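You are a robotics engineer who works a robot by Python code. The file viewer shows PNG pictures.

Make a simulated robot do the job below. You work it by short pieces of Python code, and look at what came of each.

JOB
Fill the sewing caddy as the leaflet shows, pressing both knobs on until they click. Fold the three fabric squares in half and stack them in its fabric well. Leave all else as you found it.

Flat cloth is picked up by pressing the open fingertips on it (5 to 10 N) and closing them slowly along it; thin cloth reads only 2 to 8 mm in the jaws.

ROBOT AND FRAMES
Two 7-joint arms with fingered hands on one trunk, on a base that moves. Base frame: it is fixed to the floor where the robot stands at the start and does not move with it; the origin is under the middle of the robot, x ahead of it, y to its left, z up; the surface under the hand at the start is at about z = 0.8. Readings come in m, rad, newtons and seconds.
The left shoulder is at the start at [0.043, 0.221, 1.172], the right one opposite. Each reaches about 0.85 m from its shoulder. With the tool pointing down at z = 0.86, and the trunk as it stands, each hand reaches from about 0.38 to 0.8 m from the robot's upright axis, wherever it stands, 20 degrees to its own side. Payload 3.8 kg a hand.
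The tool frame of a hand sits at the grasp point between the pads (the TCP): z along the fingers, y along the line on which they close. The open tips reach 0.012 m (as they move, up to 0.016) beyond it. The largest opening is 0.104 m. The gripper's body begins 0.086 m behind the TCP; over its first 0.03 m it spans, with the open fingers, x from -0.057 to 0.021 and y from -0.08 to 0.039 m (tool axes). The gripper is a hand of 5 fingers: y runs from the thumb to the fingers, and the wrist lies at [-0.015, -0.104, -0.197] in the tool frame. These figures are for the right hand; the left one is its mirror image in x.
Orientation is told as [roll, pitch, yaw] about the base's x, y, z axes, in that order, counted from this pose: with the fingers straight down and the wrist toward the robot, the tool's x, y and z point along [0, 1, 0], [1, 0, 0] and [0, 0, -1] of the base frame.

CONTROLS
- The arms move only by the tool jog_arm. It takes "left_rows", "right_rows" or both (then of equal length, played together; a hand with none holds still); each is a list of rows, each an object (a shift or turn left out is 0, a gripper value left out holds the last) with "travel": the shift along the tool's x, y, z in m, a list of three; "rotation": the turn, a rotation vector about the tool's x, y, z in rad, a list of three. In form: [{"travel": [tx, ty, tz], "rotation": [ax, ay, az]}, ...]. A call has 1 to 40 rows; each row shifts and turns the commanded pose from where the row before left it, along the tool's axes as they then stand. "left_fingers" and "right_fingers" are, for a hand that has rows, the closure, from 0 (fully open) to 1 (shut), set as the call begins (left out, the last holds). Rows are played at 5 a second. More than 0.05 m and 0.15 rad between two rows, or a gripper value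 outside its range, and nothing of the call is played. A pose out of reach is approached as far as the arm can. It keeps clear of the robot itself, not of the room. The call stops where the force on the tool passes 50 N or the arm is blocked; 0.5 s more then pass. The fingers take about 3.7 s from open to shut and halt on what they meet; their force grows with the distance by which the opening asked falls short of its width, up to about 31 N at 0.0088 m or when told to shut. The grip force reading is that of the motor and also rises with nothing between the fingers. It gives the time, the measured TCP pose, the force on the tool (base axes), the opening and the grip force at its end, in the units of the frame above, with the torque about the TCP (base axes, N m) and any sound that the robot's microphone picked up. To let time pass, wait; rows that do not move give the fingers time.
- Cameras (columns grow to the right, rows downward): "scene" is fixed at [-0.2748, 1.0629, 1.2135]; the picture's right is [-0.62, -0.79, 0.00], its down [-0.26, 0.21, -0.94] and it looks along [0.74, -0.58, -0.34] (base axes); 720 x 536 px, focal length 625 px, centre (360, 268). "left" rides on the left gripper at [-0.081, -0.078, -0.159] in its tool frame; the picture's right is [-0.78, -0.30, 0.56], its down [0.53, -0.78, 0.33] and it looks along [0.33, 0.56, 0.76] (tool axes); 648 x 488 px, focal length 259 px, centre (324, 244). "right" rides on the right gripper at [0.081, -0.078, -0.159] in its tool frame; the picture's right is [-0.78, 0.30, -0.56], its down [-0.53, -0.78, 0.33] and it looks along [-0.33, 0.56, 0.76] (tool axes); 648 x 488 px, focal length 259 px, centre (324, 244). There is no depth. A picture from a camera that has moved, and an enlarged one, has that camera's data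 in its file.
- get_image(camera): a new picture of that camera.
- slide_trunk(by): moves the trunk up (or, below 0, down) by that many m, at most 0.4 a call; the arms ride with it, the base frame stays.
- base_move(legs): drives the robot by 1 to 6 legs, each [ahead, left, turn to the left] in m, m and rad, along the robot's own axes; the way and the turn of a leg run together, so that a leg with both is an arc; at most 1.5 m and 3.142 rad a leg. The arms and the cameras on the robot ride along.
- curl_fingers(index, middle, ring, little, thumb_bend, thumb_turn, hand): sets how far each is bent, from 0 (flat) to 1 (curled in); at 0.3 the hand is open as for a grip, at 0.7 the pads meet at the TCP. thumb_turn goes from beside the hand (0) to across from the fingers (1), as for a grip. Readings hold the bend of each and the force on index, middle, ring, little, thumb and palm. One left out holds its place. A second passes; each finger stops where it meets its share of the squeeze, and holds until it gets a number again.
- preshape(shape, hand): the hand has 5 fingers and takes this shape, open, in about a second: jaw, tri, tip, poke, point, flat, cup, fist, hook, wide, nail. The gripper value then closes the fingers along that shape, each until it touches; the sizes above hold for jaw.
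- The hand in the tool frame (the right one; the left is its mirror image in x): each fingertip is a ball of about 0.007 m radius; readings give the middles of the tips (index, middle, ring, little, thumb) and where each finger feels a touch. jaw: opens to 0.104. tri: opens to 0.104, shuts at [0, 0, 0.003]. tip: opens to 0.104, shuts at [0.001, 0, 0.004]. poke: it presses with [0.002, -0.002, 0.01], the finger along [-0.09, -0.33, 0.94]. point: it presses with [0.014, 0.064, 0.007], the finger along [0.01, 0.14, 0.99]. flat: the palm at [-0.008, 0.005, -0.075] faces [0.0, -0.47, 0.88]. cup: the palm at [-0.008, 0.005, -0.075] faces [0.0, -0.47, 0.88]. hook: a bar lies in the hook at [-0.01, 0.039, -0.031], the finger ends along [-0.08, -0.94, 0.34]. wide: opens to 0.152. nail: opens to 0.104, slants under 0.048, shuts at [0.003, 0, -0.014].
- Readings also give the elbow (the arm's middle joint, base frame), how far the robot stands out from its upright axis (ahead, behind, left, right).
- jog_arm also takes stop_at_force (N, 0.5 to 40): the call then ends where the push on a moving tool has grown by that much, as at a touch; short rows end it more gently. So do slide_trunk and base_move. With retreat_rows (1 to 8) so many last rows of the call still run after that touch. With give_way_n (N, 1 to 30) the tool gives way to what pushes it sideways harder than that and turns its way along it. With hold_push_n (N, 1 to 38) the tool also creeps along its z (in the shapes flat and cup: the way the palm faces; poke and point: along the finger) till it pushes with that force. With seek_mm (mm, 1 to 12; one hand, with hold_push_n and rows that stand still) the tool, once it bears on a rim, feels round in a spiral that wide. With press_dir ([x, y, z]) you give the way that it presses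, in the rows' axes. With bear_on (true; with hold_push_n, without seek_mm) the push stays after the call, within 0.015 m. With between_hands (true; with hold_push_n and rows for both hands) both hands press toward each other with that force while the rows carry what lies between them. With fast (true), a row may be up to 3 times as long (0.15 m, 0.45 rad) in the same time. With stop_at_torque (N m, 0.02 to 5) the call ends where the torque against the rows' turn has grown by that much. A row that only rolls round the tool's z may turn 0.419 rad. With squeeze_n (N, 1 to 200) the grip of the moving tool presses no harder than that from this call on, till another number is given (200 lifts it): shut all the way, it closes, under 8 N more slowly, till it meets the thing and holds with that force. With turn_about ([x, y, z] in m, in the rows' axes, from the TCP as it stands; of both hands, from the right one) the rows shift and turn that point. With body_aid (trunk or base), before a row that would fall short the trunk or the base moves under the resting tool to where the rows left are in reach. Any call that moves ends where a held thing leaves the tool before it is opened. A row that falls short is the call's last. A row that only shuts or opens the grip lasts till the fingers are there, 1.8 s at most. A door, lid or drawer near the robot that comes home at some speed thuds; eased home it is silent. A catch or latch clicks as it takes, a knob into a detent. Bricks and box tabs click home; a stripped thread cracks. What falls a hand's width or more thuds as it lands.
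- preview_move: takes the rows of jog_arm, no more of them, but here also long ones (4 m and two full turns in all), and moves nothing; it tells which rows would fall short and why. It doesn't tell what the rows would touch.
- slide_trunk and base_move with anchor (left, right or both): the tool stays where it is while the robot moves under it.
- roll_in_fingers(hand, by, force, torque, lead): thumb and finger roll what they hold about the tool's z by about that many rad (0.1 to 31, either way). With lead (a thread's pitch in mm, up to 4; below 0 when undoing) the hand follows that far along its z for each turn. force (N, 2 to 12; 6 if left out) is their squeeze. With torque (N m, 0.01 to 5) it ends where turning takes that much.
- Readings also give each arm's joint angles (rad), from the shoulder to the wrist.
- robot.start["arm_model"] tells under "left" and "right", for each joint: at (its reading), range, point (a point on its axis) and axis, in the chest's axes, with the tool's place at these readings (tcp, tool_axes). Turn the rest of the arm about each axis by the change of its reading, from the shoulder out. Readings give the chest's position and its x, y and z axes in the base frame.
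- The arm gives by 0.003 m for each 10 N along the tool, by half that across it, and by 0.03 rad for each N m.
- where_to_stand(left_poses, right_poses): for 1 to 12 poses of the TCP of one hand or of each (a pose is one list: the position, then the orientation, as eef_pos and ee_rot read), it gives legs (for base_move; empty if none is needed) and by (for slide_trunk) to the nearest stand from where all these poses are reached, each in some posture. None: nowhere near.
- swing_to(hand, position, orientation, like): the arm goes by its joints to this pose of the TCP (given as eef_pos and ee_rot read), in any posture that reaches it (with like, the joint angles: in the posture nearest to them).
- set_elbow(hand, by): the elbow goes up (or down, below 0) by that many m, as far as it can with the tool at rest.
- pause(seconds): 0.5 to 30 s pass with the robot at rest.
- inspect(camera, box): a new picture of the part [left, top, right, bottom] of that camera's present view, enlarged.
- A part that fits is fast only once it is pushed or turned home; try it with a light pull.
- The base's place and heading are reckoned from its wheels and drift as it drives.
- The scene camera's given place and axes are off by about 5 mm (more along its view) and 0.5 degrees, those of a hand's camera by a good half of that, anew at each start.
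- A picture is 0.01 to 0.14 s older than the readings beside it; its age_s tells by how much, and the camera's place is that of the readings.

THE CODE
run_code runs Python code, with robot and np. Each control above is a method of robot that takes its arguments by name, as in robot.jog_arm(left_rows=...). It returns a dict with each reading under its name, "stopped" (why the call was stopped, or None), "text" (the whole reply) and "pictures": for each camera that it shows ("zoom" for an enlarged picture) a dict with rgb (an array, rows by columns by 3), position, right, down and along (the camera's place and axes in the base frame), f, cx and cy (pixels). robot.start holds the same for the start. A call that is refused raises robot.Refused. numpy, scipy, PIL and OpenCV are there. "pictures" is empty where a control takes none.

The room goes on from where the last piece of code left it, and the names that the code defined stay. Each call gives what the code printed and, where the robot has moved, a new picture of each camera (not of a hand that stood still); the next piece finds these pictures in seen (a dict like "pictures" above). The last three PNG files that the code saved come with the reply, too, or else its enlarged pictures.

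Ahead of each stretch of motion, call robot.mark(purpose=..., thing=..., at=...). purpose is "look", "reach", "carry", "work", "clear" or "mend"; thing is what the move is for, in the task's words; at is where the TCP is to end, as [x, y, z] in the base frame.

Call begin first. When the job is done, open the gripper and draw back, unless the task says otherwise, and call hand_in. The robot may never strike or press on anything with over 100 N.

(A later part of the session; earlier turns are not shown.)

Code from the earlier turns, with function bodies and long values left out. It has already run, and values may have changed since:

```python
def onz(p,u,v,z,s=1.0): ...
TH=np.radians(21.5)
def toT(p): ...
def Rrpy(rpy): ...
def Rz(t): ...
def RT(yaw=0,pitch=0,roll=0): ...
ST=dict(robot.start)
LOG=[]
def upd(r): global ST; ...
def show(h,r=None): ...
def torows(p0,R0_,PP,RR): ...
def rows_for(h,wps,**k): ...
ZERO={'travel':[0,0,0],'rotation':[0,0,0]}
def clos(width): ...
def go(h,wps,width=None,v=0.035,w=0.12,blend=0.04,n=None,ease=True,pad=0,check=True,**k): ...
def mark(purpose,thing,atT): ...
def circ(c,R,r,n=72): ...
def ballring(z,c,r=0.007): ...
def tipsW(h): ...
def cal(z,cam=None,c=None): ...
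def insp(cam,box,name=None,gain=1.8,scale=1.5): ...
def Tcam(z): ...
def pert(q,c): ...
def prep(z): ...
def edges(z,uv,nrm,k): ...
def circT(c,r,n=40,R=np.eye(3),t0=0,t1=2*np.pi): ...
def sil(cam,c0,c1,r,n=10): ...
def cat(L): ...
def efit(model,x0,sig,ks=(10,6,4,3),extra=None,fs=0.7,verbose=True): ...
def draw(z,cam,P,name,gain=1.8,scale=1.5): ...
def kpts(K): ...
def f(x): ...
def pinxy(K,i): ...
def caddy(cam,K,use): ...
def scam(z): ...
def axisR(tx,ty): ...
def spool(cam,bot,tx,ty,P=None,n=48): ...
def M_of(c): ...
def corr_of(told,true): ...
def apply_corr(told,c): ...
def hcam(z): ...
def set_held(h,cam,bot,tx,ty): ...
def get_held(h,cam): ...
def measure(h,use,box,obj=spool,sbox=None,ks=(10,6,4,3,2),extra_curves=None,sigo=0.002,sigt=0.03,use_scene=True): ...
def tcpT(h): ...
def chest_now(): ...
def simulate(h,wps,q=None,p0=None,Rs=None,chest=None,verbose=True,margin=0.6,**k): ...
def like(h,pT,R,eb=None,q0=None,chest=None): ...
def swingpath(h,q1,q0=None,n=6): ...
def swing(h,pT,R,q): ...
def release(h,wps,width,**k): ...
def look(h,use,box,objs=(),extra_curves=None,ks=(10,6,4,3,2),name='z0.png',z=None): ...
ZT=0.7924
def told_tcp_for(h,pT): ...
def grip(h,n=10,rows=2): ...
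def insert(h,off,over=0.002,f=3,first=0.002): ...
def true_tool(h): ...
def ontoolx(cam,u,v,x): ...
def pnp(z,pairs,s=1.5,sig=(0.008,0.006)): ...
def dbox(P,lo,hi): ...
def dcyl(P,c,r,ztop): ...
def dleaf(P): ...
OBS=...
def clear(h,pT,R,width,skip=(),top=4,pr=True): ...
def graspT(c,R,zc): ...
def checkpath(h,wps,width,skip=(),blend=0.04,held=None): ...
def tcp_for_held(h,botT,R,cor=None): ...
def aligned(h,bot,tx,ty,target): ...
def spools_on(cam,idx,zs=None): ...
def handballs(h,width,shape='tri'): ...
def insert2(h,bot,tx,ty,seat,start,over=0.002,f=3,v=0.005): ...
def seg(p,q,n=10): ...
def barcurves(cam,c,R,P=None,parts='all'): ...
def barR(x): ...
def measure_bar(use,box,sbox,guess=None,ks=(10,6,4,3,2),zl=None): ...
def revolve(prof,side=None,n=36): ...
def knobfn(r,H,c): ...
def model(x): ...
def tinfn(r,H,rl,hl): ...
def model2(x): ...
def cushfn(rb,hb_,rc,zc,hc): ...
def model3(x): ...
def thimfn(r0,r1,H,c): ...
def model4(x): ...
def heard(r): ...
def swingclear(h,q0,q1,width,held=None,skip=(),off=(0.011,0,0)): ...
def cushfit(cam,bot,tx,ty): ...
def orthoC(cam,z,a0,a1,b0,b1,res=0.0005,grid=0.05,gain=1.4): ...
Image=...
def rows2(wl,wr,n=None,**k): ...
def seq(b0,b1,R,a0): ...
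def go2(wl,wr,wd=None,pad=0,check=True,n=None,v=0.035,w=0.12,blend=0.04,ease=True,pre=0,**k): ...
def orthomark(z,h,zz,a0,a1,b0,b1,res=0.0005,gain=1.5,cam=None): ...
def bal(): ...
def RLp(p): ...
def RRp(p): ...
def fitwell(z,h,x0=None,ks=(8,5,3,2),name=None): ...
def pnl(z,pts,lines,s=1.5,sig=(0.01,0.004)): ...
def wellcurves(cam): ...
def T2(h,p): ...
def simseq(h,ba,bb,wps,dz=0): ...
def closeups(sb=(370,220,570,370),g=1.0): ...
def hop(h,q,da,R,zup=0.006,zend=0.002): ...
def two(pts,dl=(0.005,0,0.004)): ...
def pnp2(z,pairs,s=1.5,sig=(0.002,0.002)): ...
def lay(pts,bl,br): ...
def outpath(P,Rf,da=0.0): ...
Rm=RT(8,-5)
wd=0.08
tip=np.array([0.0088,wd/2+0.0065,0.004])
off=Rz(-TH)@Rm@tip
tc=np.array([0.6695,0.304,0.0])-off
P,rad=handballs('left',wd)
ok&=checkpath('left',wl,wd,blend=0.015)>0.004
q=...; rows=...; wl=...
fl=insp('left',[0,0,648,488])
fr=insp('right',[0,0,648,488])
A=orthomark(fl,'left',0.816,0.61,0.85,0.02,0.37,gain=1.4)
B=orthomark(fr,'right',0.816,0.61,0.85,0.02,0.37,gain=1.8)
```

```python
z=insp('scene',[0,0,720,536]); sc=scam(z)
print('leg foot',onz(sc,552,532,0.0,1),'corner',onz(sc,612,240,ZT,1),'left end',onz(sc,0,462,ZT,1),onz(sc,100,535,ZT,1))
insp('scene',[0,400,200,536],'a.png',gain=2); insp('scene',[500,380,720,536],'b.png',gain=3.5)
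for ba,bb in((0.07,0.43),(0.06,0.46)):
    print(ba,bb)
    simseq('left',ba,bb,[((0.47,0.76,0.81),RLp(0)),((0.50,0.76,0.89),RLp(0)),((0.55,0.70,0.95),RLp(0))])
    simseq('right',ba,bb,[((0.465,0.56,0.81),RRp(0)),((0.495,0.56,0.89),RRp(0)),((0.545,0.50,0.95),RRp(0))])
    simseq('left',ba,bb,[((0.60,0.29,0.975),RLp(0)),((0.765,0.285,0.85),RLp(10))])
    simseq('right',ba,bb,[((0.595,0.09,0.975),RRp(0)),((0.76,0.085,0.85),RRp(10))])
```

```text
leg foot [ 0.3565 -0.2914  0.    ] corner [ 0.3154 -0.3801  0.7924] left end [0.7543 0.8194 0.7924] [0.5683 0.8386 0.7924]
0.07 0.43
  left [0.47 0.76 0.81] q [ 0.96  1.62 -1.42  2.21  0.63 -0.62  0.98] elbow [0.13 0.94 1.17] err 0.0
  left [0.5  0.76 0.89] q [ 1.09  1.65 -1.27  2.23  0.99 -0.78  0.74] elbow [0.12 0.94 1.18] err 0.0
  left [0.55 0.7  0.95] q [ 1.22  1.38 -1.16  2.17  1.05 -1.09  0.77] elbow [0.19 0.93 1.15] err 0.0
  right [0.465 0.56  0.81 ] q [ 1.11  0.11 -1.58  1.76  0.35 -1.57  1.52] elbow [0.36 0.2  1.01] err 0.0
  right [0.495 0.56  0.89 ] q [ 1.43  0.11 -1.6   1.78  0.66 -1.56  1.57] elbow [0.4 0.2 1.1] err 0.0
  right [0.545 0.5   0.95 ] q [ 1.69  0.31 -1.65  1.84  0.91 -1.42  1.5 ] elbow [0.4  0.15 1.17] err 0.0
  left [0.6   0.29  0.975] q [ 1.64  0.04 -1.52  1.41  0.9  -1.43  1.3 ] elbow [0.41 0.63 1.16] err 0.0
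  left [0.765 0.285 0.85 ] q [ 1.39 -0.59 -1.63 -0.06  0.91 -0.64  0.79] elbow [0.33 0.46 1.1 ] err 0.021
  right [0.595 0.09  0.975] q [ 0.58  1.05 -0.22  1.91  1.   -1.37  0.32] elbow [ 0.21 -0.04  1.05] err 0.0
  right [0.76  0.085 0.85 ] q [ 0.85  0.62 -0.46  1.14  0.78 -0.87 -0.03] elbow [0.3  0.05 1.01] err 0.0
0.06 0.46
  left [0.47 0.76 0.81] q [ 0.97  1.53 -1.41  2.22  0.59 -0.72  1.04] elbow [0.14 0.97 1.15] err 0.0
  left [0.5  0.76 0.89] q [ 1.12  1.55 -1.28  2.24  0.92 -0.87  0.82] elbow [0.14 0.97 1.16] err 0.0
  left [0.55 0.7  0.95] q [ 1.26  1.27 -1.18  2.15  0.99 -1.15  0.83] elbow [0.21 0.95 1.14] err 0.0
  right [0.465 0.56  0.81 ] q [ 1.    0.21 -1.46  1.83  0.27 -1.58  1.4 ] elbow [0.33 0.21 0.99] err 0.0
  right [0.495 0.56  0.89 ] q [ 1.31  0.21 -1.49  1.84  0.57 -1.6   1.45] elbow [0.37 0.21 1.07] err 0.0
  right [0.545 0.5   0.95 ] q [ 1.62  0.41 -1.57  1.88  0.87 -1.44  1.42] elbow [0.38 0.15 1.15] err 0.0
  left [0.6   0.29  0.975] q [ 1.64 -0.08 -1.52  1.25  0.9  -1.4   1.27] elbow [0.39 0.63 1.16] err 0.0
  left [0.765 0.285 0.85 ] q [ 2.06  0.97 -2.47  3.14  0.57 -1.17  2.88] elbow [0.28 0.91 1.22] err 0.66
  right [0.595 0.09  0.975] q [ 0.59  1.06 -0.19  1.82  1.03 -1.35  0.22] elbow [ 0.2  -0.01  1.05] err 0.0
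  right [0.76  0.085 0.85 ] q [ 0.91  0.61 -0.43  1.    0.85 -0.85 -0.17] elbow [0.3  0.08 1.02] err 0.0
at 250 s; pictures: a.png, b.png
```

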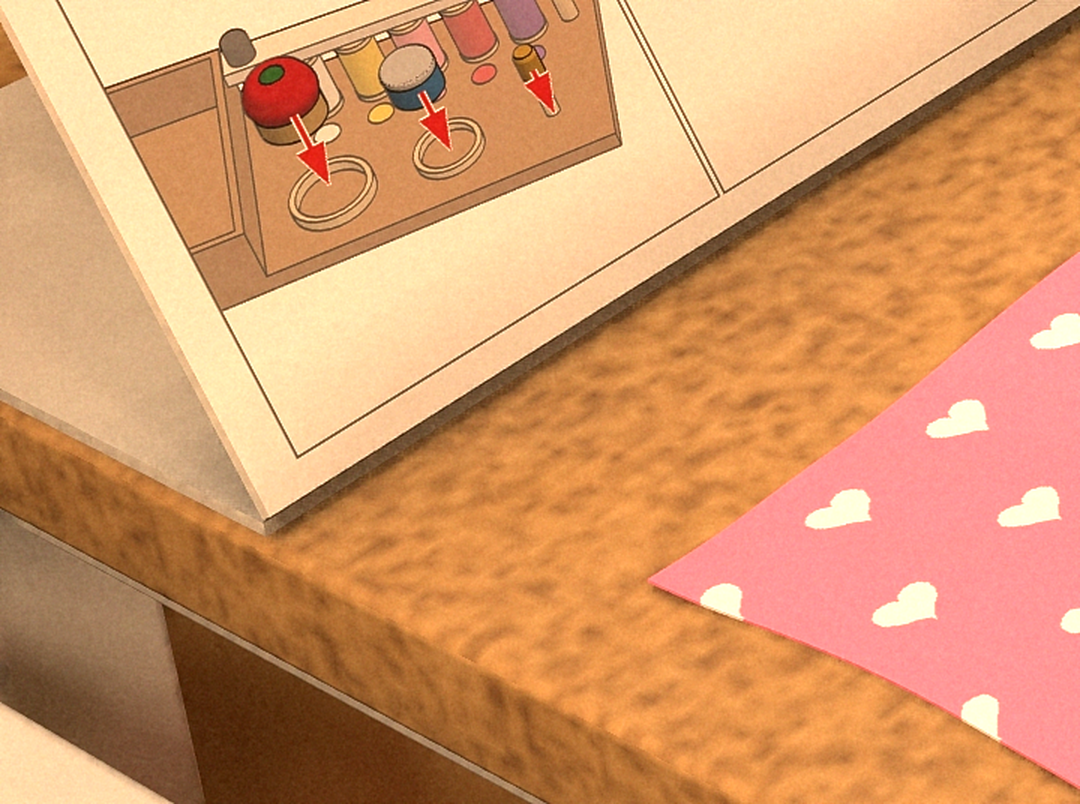

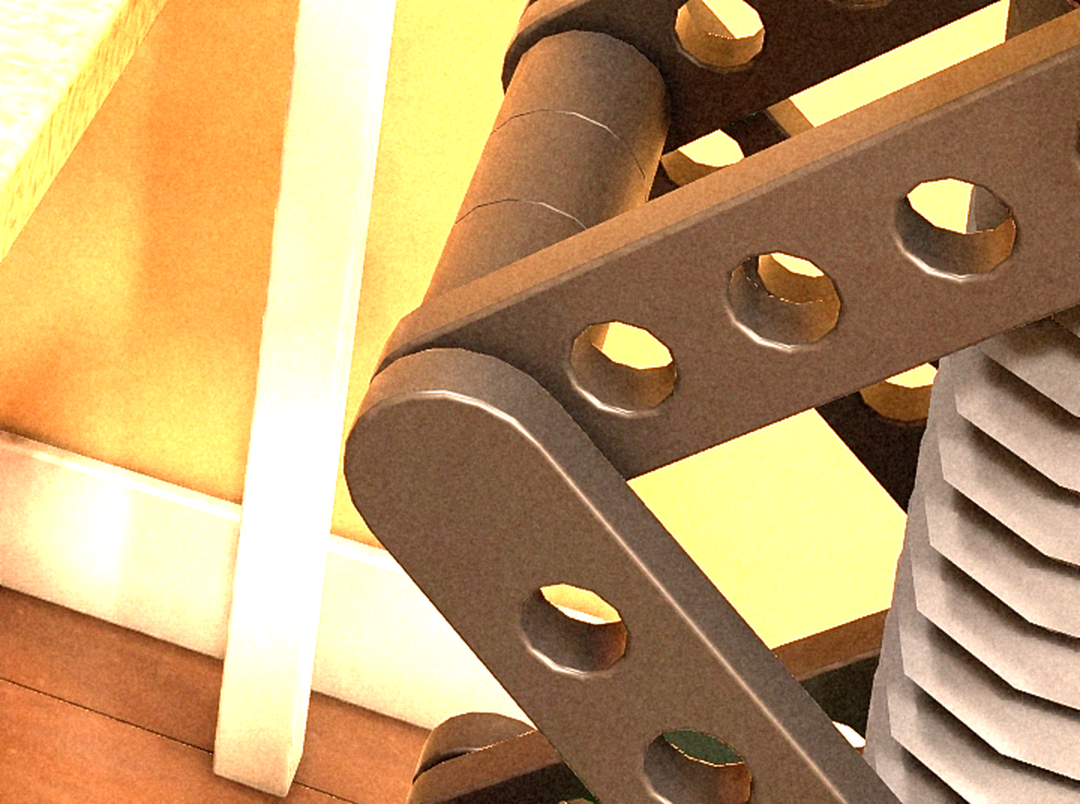

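```python
p=robot.start['pictures']; print(p.keys())
a=p['left']['rgb']; Image.fromarray(np.clip(a*1.5,0,255).astype(np.uint8)).resize((972,732)).save('a.png')
for zz in(0.45,0.6,0.75,0.85,1.0,1.1): print(zz,onz(sc,2,518,zz,1).round(3),onz(sc,30,535,zz,1).round(3))
import os; print(os.path.exists('/tmp/now_left.png'))
Image.open('/tmp/now_left.png').crop((180,560,480,732)).resize((1200,688)).save('b.png')
```

```text
dict_keys(['scene', 'right', 'left'])
0.45 [1.108 0.667 0.45 ] [1.028 0.668 0.45 ]
0.6 [0.916 0.756 0.6  ] [0.852 0.757 0.6  ]
0.75 [0.723 0.845 0.75 ] [0.675 0.845 0.75 ]
0.85 [0.595 0.904 0.85 ] [0.557 0.905 0.85 ]
1.0 [0.402 0.993 1.   ] [0.38  0.993 1.   ]
1.1 [0.274 1.052 1.1  ] [0.262 1.053 1.1  ]
True
at 250 s; pictures: a.png, b.png
```

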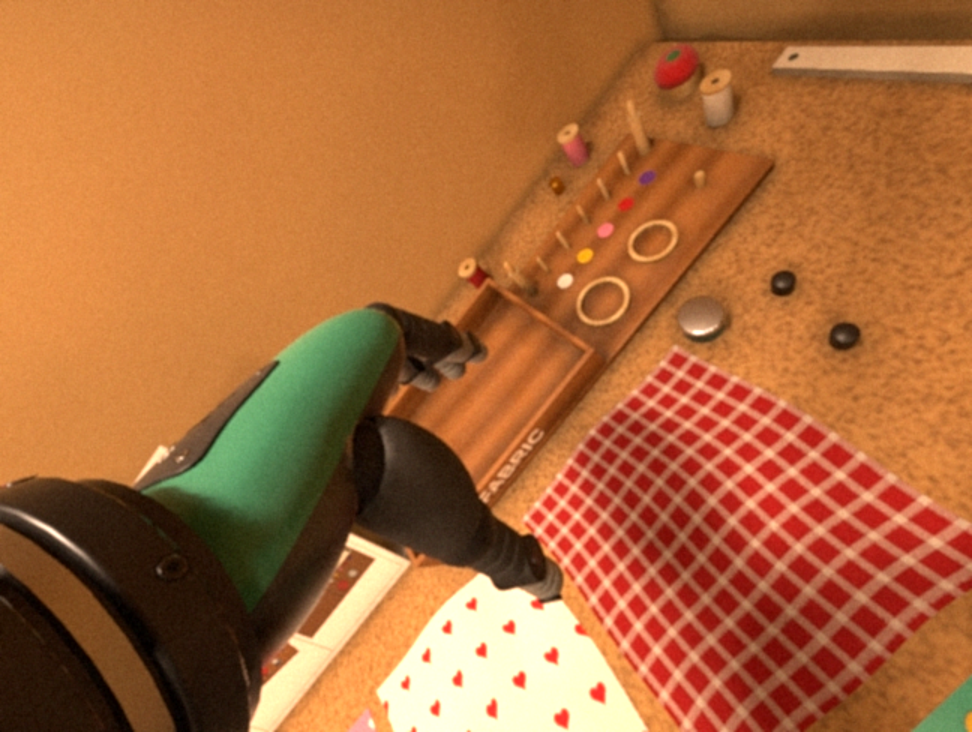

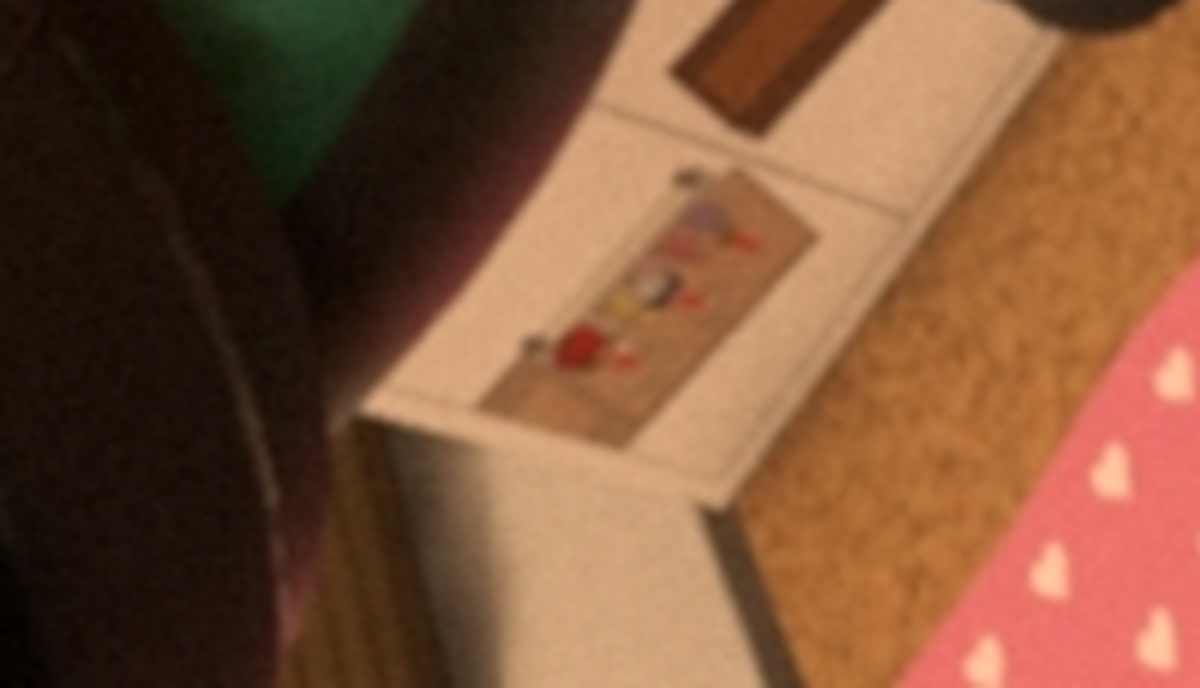

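```python
l=[l for l in LOG if l.get('clock')==163.5][-1]
p=toT(np.array(l['left_eef_pos'])); R=Rz(-TH)@Rrpy(l['left_ee_rot'])
cam=dict(position=p+R@np.array([-0.081,-0.078,-0.159])+[0.004,0.007,-0.003],right=R@np.array([-0.78,-0.30,0.56]),down=R@np.array([0.53,-0.78,0.33]),along=R@np.array([0.33,0.56,0.76]))
def hit(u,v,zz):
    d=cam['along']+cam['right']*(u/1.5-324)/259+cam['down']*(v/1.5-244)/259; return (cam['position']+d*(zz-cam['position'][2])/d[2]).round(3)
for zz in(0.75,0.79,0.82,0.85,0.9): print(zz,hit(354.25,687.5,zz),hit(371.25,732,zz),'wood',hit(275,665,zz),hit(292,732,zz))
```

```text
0.75 [0.698 0.875 0.75 ] [0.641 0.875 0.75 ] wood [0.839 1.013 0.75 ] [0.737 1.013 0.75 ]
0.79 [0.677 0.832 0.79 ] [0.625 0.831 0.79 ] wood [0.806 0.958 0.79 ] [0.713 0.957 0.79 ]
0.82 [0.661 0.799 0.82 ] [0.612 0.798 0.82 ] wood [0.78  0.916 0.82 ] [0.694 0.916 0.82 ]
0.85 [0.645 0.766 0.85 ] [0.6   0.766 0.85 ] wood [0.755 0.874 0.85 ] [0.676 0.874 0.85 ]
0.9 [0.619 0.712 0.9  ] [0.58  0.711 0.9  ] wood [0.713 0.804 0.9  ] [0.645 0.804 0.9  ]
at 250 s; pictures: none, as the robot has not moved
```

```python
r=upd(robot.base_move(legs=[[-0.008,0.125,0.0]])); print(r['stopped'],ST['robot x, y, heading'],toT(np.array(ST['robot x, y, heading'][:2]+[0]))); show('left'); show('right')
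wl=[((0.50,0.735,0.885),RLp(0)),((0.472,0.757,0.835),RLp(0.3))]
wr=[((0.495,0.535,0.882),RRp(0)),((0.461,0.558,0.831),RRp(-0.2))]
checkpath('left',wl,0.08); simulate('left',wl); simulate('right',wr)
r=go2(wl,wr,wd=0.056)
fl=insp('left',[0,0,648,488]); fr=insp('right',[0,0,648,488])
print(true_tool('left')[0],true_tool('right')[0])
A=orthomark(fl,'left',ZT+0.002,0.30,0.66,0.50,0.84,gain=1.2); B=orthomark(fr,'right',ZT+0.005,0.30,0.66,0.50,0.84,gain=1.6)
Image.fromarray(np.concatenate([A,B],1)).save('o.png')
```

```text
None [-0.0871, 0.4204, 0.385] [0.073  0.4231 0.    ]
left t 252.1 T [0.5758 0.463  0.9191] rpy [ 0.2  0.3 -5.4] w 0.0809 grip 0.0 F [0.1 0.4 0.2] ff [0.0, 0.0, 0.0, 0.0, 0.0, 0.1] elbow [0.351 0.788 1.076] q [ 1.26  0.62 -1.29  1.96  0.68 -1.47  1.16] stopped: None
right t 252.1 T [0.5768 0.2498 0.9199] rpy [-0.1 -0.1  6.3] w 0.0593 grip 0.0 F [0.  0.6 0.3] ff [0.0, 0.0, 0.0, 0.0, 0.0, 0.0] elbow [0.246 0.042 0.962] q [ 0.55  0.61 -0.42  2.1   0.5  -1.57  0.53] stopped: None
path clearance [('leaflet', 0.0853, [0.575, 0.467, 0.919]), ('well front', 0.118, [0.575, 0.467, 0.919]), ('well left', 0.1184, [0.575, 0.467, 0.919]), ('well back', 0.2203, [0.575, 0.467, 0.919])]
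sim q [ 1.01  1.68 -1.41  2.25  0.73 -0.63  0.91] elbow [0.116 0.937 1.177] b range 0.794 0.937 zmin 1.077 err 0.0002
sim q [ 1.44  0.06 -1.8   1.79  0.64 -1.49  1.77] elbow [0.4   0.212 1.096] b range 0.04 0.212 zmin 0.964 err 0.0001
left t 254.8 T [0.4723 0.7558 0.8356] rpy [ 0.1  0.1 -5.9] w 0.0551 grip 0.1 F [ 0.3 -0.   0.1] ff [0.0, 0.1, 0.0, 0.0, 0.1, 0.1] elbow [0.118 0.935 1.179] q [ 0.93  1.68 -1.33  2.25  0.74 -0.64  0.91] stopped: None
right t 254.8 T [0.4606 0.5568 0.8314] rpy [ 0.1 -0.1  6.1] w 0.0555 grip 0.0 F [ 0.5 -0.5  0.2] ff [0.0, 0.0, 0.0, 0.0, 0.0, 0.0] elbow [0.274 0.229 0.927] q [ 0.64 -0.   -1.18  1.79 -0.08 -1.7   1.08] stopped: None
[]
[0.4733 0.7618 0.8304] [0.4656 0.5678 0.8313]
at 255 s; pictures: scene, right, left, o.png
```

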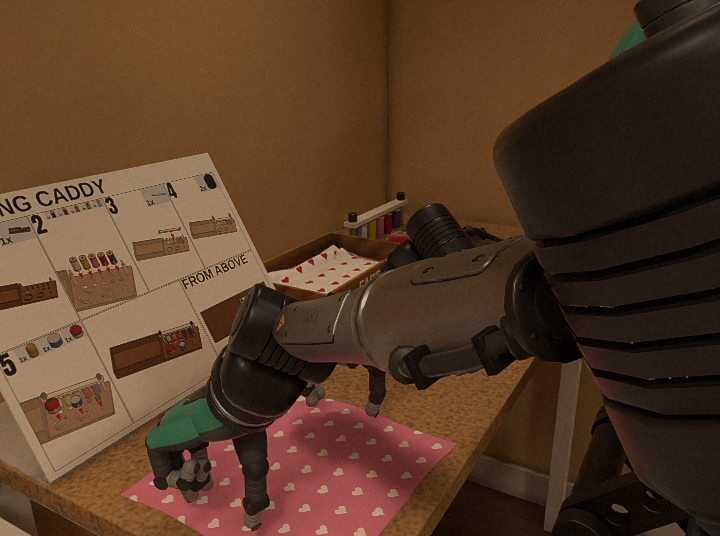

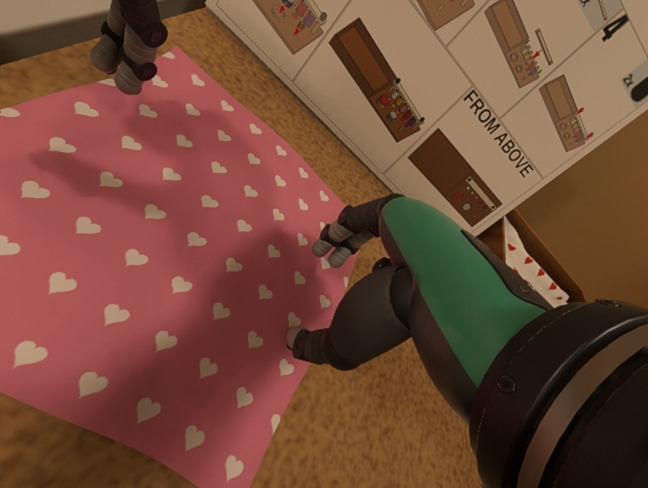

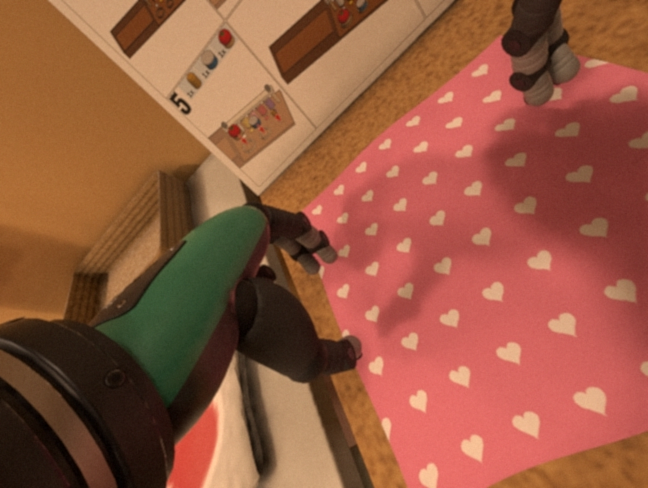

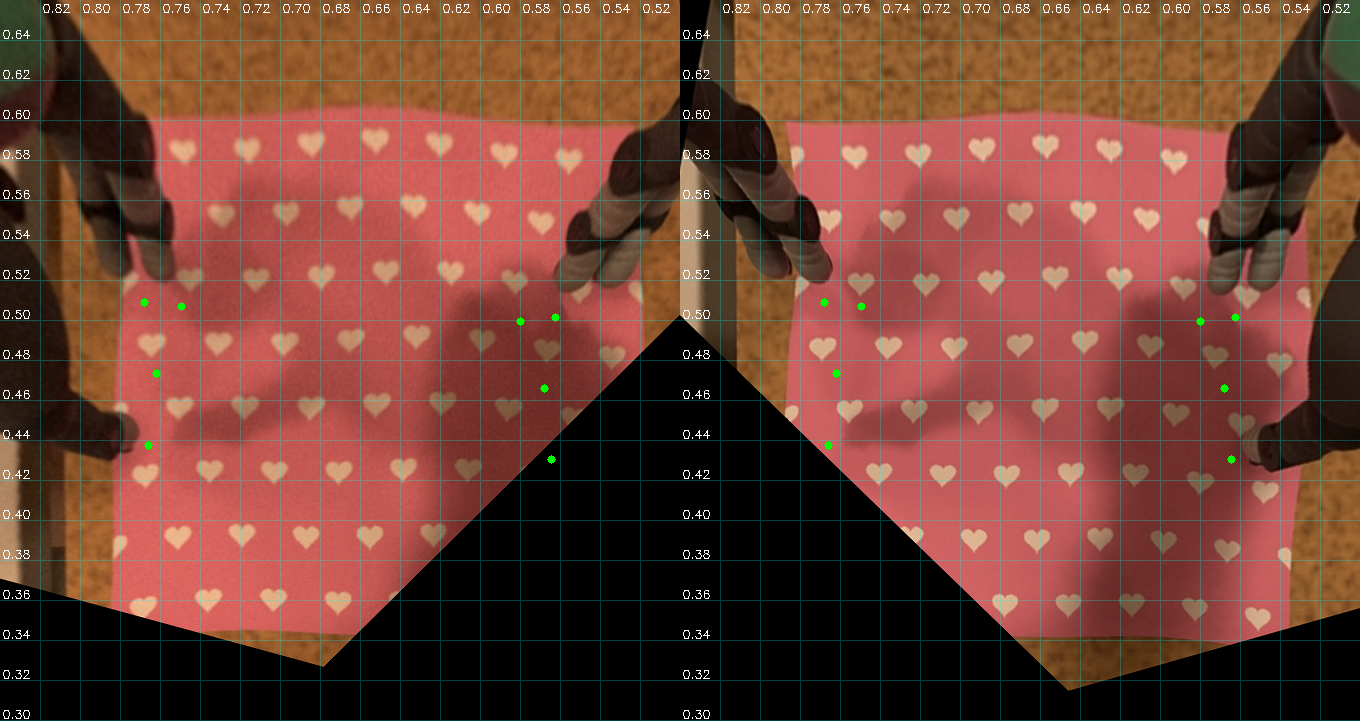

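```python
pl=tcpT('left')+[-0.002,-0.005,-0.0195]; pr_=tcpT('right')+[0.0,-0.009,-0.0175]
mark('reach','pink fabric square',(pl+pr_)/2)
r=go2([(pl,RLp(0.4))],[(pr_,RRp(0.0))],n=3)
T0={h:toT(np.array(ST[h+'_wrist_torque'])) for h in('left','right')}; print(T0)
def bal():
    out={}
    for h in('left','right'):
        F=toT(np.array(ST[h+'_ft_force'])); t=toT(np.array(ST[h+'_wrist_torque']))-T0[h]; c=-(t[1]+0.012*F[0])/max(F[2],0.1); out[h]=c
        print(h,'F',F.round(1),'tq',t.round(3),'centre of push a',round(c,4),np.array(ST[h+'_fingertips'])[[0,1,4]].tolist())
    return out
r=upd(robot.jog_arm(left_rows=[ZERO]*6,right_rows=[ZERO]*6,hold_push_n=8)); show('left'); show('right'); bal()
def maps():
    fl=insp('left',[0,0,648,488]); fr=insp('right',[0,0,648,488])
    A=orthomark(fl,'left',ZT+0.003,0.30,0.66,0.50,0.84,gain=1.2); B=orthomark(fr,'right',ZT+0.006,0.30,0.66,0.50,0.84,gain=1.6)
    Image.fromarray(np.concatenate([A,B],1)).save('o.png')
maps()
```

```text
left t 255.9 T [0.4702 0.7505 0.8163] rpy [-0.  -0.5 -5.9] w 0.0551 grip 0.0 F [0.4 0.2 0.4] ff [0.1, 0.1, 0.0, 0.0, 0.0, 0.1] elbow [0.124 0.935 1.172] q [ 0.91  1.64 -1.37  2.24  0.62 -0.61  1.  ] stopped: None
right t 255.9 T [0.4603 0.5474 0.8133] rpy [-0.1  0.4  5.7] w 0.0555 grip 0.0 F [0.2 0.2 0. ] ff [0.1, 0.1, 0.1, 0.0, 0.0, 0.0] elbow [0.272 0.218 0.924] q [ 0.63  0.04 -1.19  1.79 -0.08 -1.66  1.1 ] stopped: None
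[]
{'left': array([-0.0059,  0.0668, -0.01  ]), 'right': array([ 0.0017,  0.0316, -0.01  ])}
left t 257.6 T [0.4709 0.7501 0.8156] rpy [ 0.1 -0.6 -5.9] w 0.0562 grip 0.1 F [ 0.7  1.7 10.6] ff [0.0, 0.0, 0.0, 0.0, 0.0, 0.0] elbow [0.126 0.935 1.17 ] q [ 0.9   1.64 -1.36  2.23  0.61 -0.62  1.  ] stopped: None
right t 257.6 T [0.4611 0.5476 0.8105] rpy [ 0.1 -0.1  5.8] w 0.0559 grip 0.1 F [ 1.  -1.1  8.2] ff [0.0, 0.0, 0.1, 0.1, 0.1, 0.1] elbow [0.27  0.216 0.923] q [ 0.63  0.04 -1.2   1.78 -0.09 -1.65  1.1 ] stopped: None
left F [ 0.7  1.7 10.6] tq [ 0.03   0.268 -0.01 ] centre of push a -0.026 [[-0.0091, 0.0345, 0.0038], [0.0094, 0.0347, 0.0039], [0.0004, -0.0365, 0.0033]]
right F [ 1.  -1.1  8.2] tq [-0.061 -0.127 -0.04 ] centre of push a 0.014 [[0.0094, 0.035, 0.0048], [-0.0092, 0.0349, 0.0039], [0.0005, -0.0355, 0.0031]]
at 258 s; pictures: scene, right, left, o.png
```

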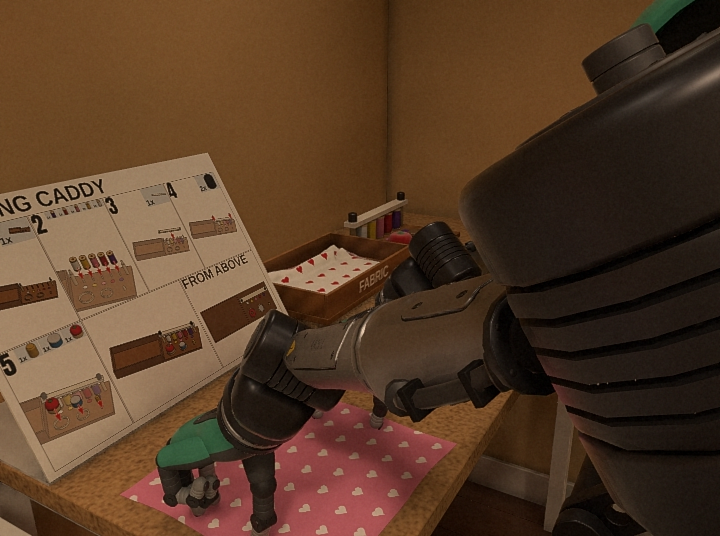

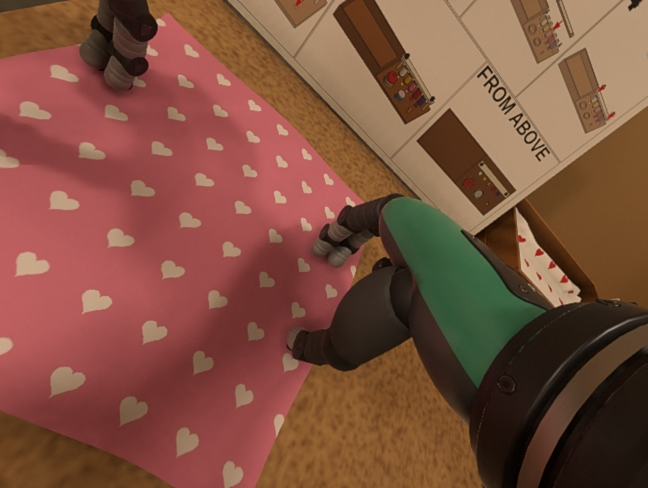

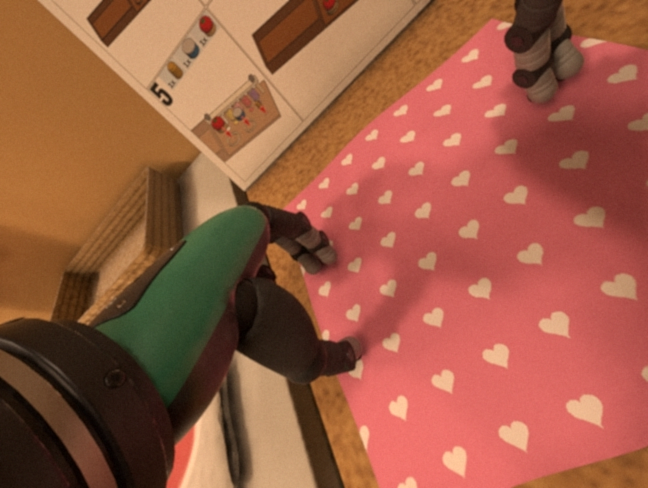

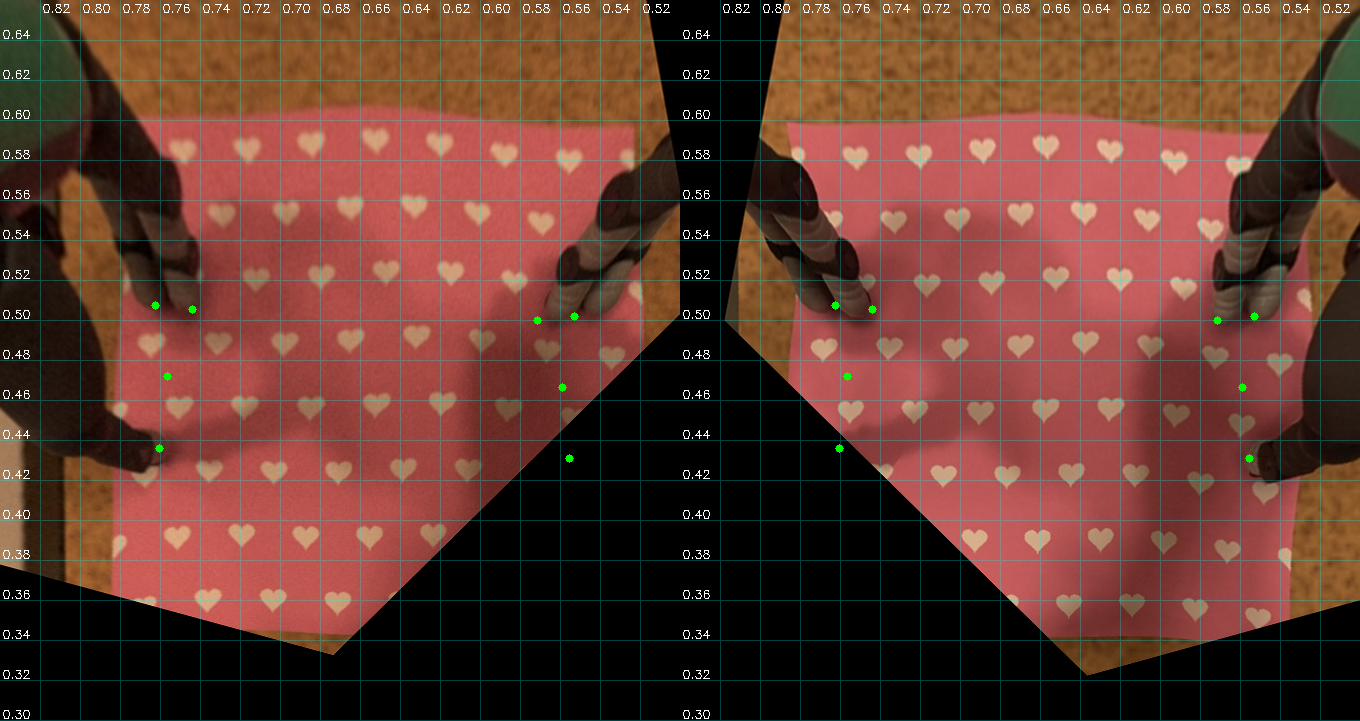

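```python
def pit(d): return {'travel':[0,0,0],'rotation':[float(-np.radians(d)),0,0]}
mark('work','pink fabric square',(tcpT('left')+tcpT('right'))/2)
r=upd(robot.jog_arm(left_rows=[pit(-0.6)]+[ZERO]*5,right_rows=[pit(0.5)]+[ZERO]*5,left_fingers=clos(0.028),right_fingers=clos(0.028),hold_push_n=8,squeeze_n=16)); show('left'); show('right'); bal()
maps(); insp('scene',(130,430,290,536),'c.png',gain=1.6);
```

```text
left t 259.3 T [0.4727 0.7494 0.8142] rpy [ 0.  -0.8 -6.1] w 0.0163 grip 1.8 F [ 3.   0.3 10.1] ff [0.0, 0.0, 0.0, 0.0, 0.1, 0.1] elbow [0.128 0.935 1.169] q [ 0.9   1.63 -1.36  2.22  0.61 -0.61  1.  ] stopped: None
right t 259.3 T [0.4618 0.5472 0.8087] rpy [ 0.3 -0.7  5.7] w 0.0167 grip 2.8 F [ 3.4 -0.5  9.1] ff [0.0, 0.0, 0.0, 0.0, 0.0, 0.0] elbow [0.27  0.215 0.923] q [ 0.62  0.04 -1.2   1.79 -0.1  -1.64  1.11] stopped: None
left F [ 3.   0.3 10.1] tq [-0.033 -0.084  0.02 ] centre of push a 0.0047 [[-0.0086, 0.0125, 0.0028], [0.0078, 0.0118, 0.0028], [-0.0006, -0.011, 0.0008]]
right F [ 3.4 -0.5  9.1] tq [ 0.099 -0.05   0.   ] centre of push a 0.001 [[0.0079, 0.009, 0.0014], [-0.0087, 0.0142, 0.0024], [0.0005, -0.0105, 0.0011]]
at 259 s; pictures: scene, right, left, o.png, c.png
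```

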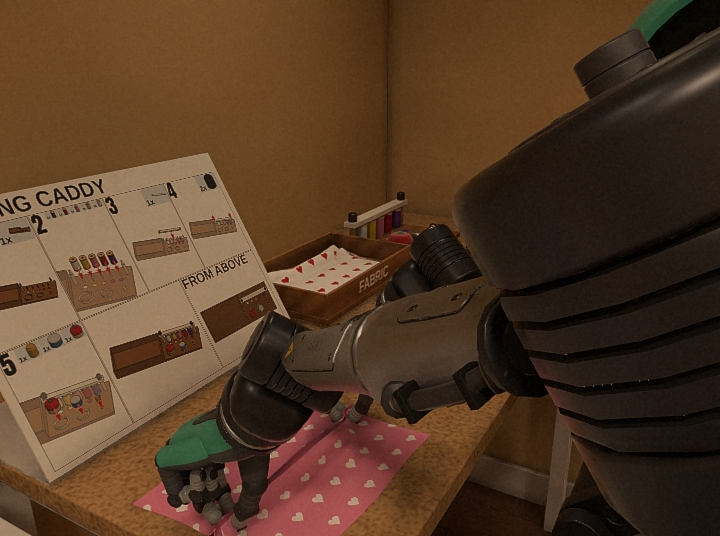

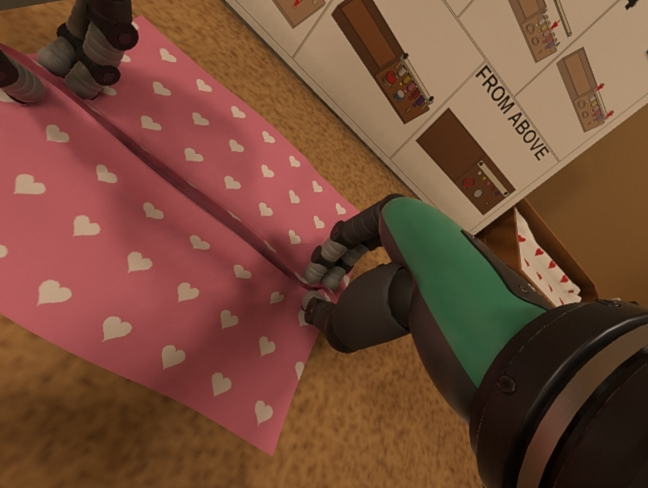

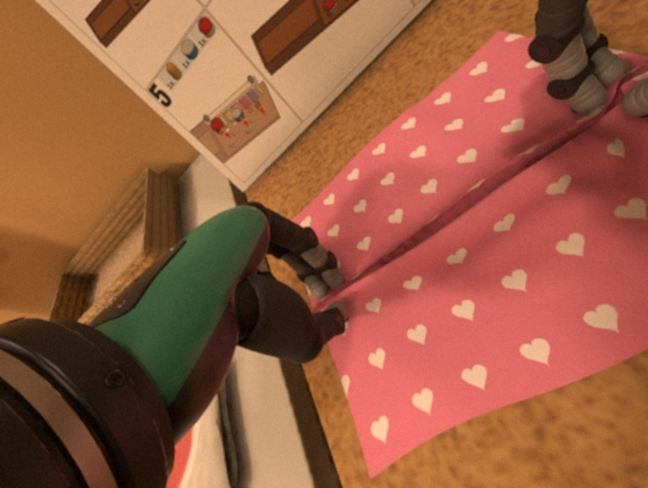

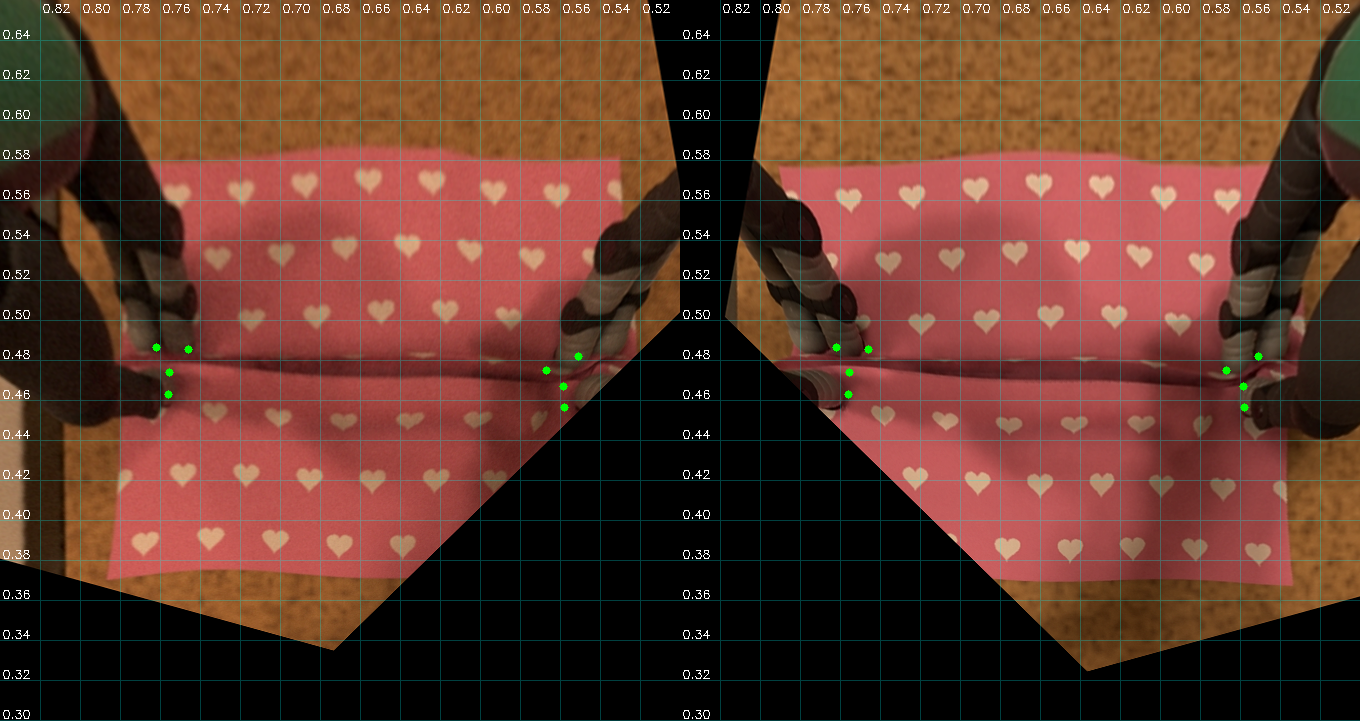

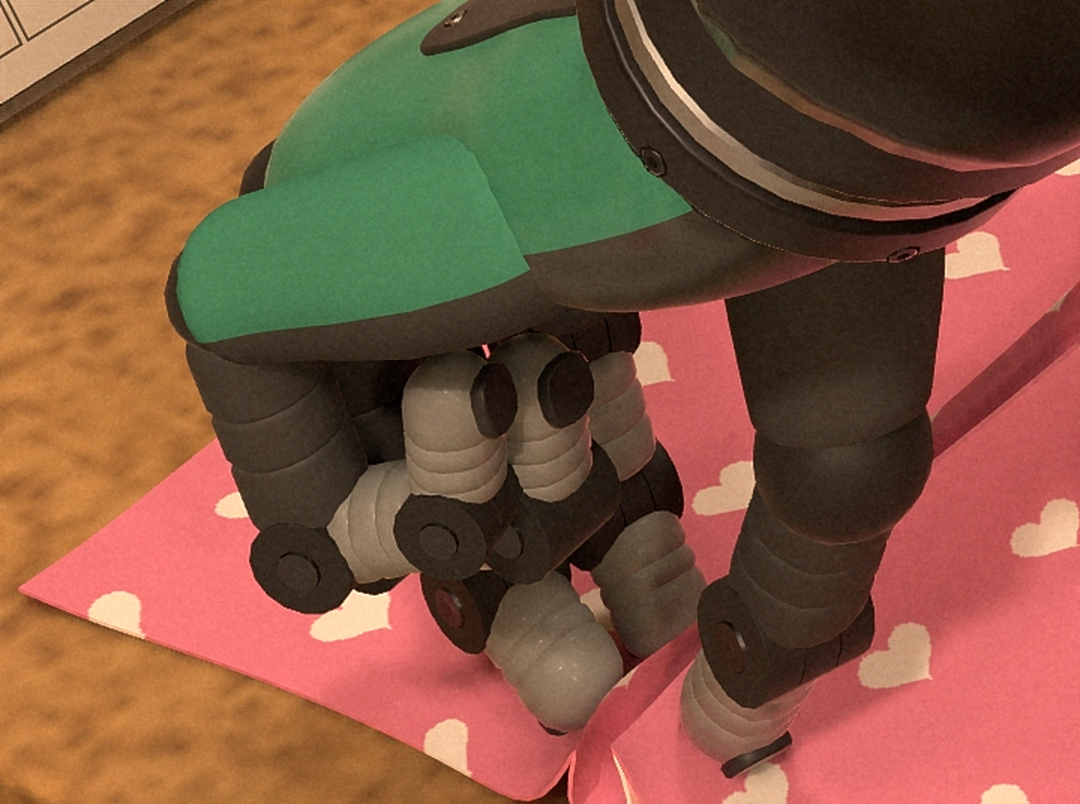

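```python
r=upd(robot.jog_arm(left_rows=[ZERO]*5,right_rows=[ZERO]*5,left_fingers=1.0,right_fingers=1.0,hold_push_n=7,squeeze_n=16)); show('left'); show('right'); bal()
maps(); closeups((130,430,290,536),0.8)
```

```text
left t 261.0 T [0.4724 0.7494 0.8149] rpy [ 0.  -0.7 -6. ] w 0.0065 grip 16.8 F [ 2.9 -0.5  8.3] ff [0.1, 0.0, 0.0, 0.0, 0.0, 0.0] elbow [0.127 0.934 1.169] q [ 0.9   1.63 -1.36  2.22  0.61 -0.61  1.  ] stopped: None
right t 261.0 T [0.462  0.5479 0.8108] rpy [ 0.4 -0.7  5.7] w 0.0027 grip 15.9 F [2.9 2.2 8.5] ff [0.0, 0.1, 0.0, 0.0, 0.1, 0.0] elbow [0.27  0.215 0.923] q [ 0.62  0.04 -1.2   1.79 -0.09 -1.64  1.11] stopped: None
left F [ 2.9 -0.5  8.3] tq [-0.072 -0.101  0.03 ] centre of push a 0.0079 [[-0.0079, 0.0079, 0.0037], [0.0099, 0.0043, 0.0021], [-0.0012, -0.0052, -0.0001]]
right F [2.9 2.2 8.5] tq [ 0.037 -0.069 -0.03 ] centre of push a 0.004 [[0.0079, 0.0061, 0.0041], [-0.009, 0.0046, 0.0025], [0.0008, -0.0073, 0.0016]]
at 261 s; pictures: scene, right, left, o.png, f.png, c.png
```

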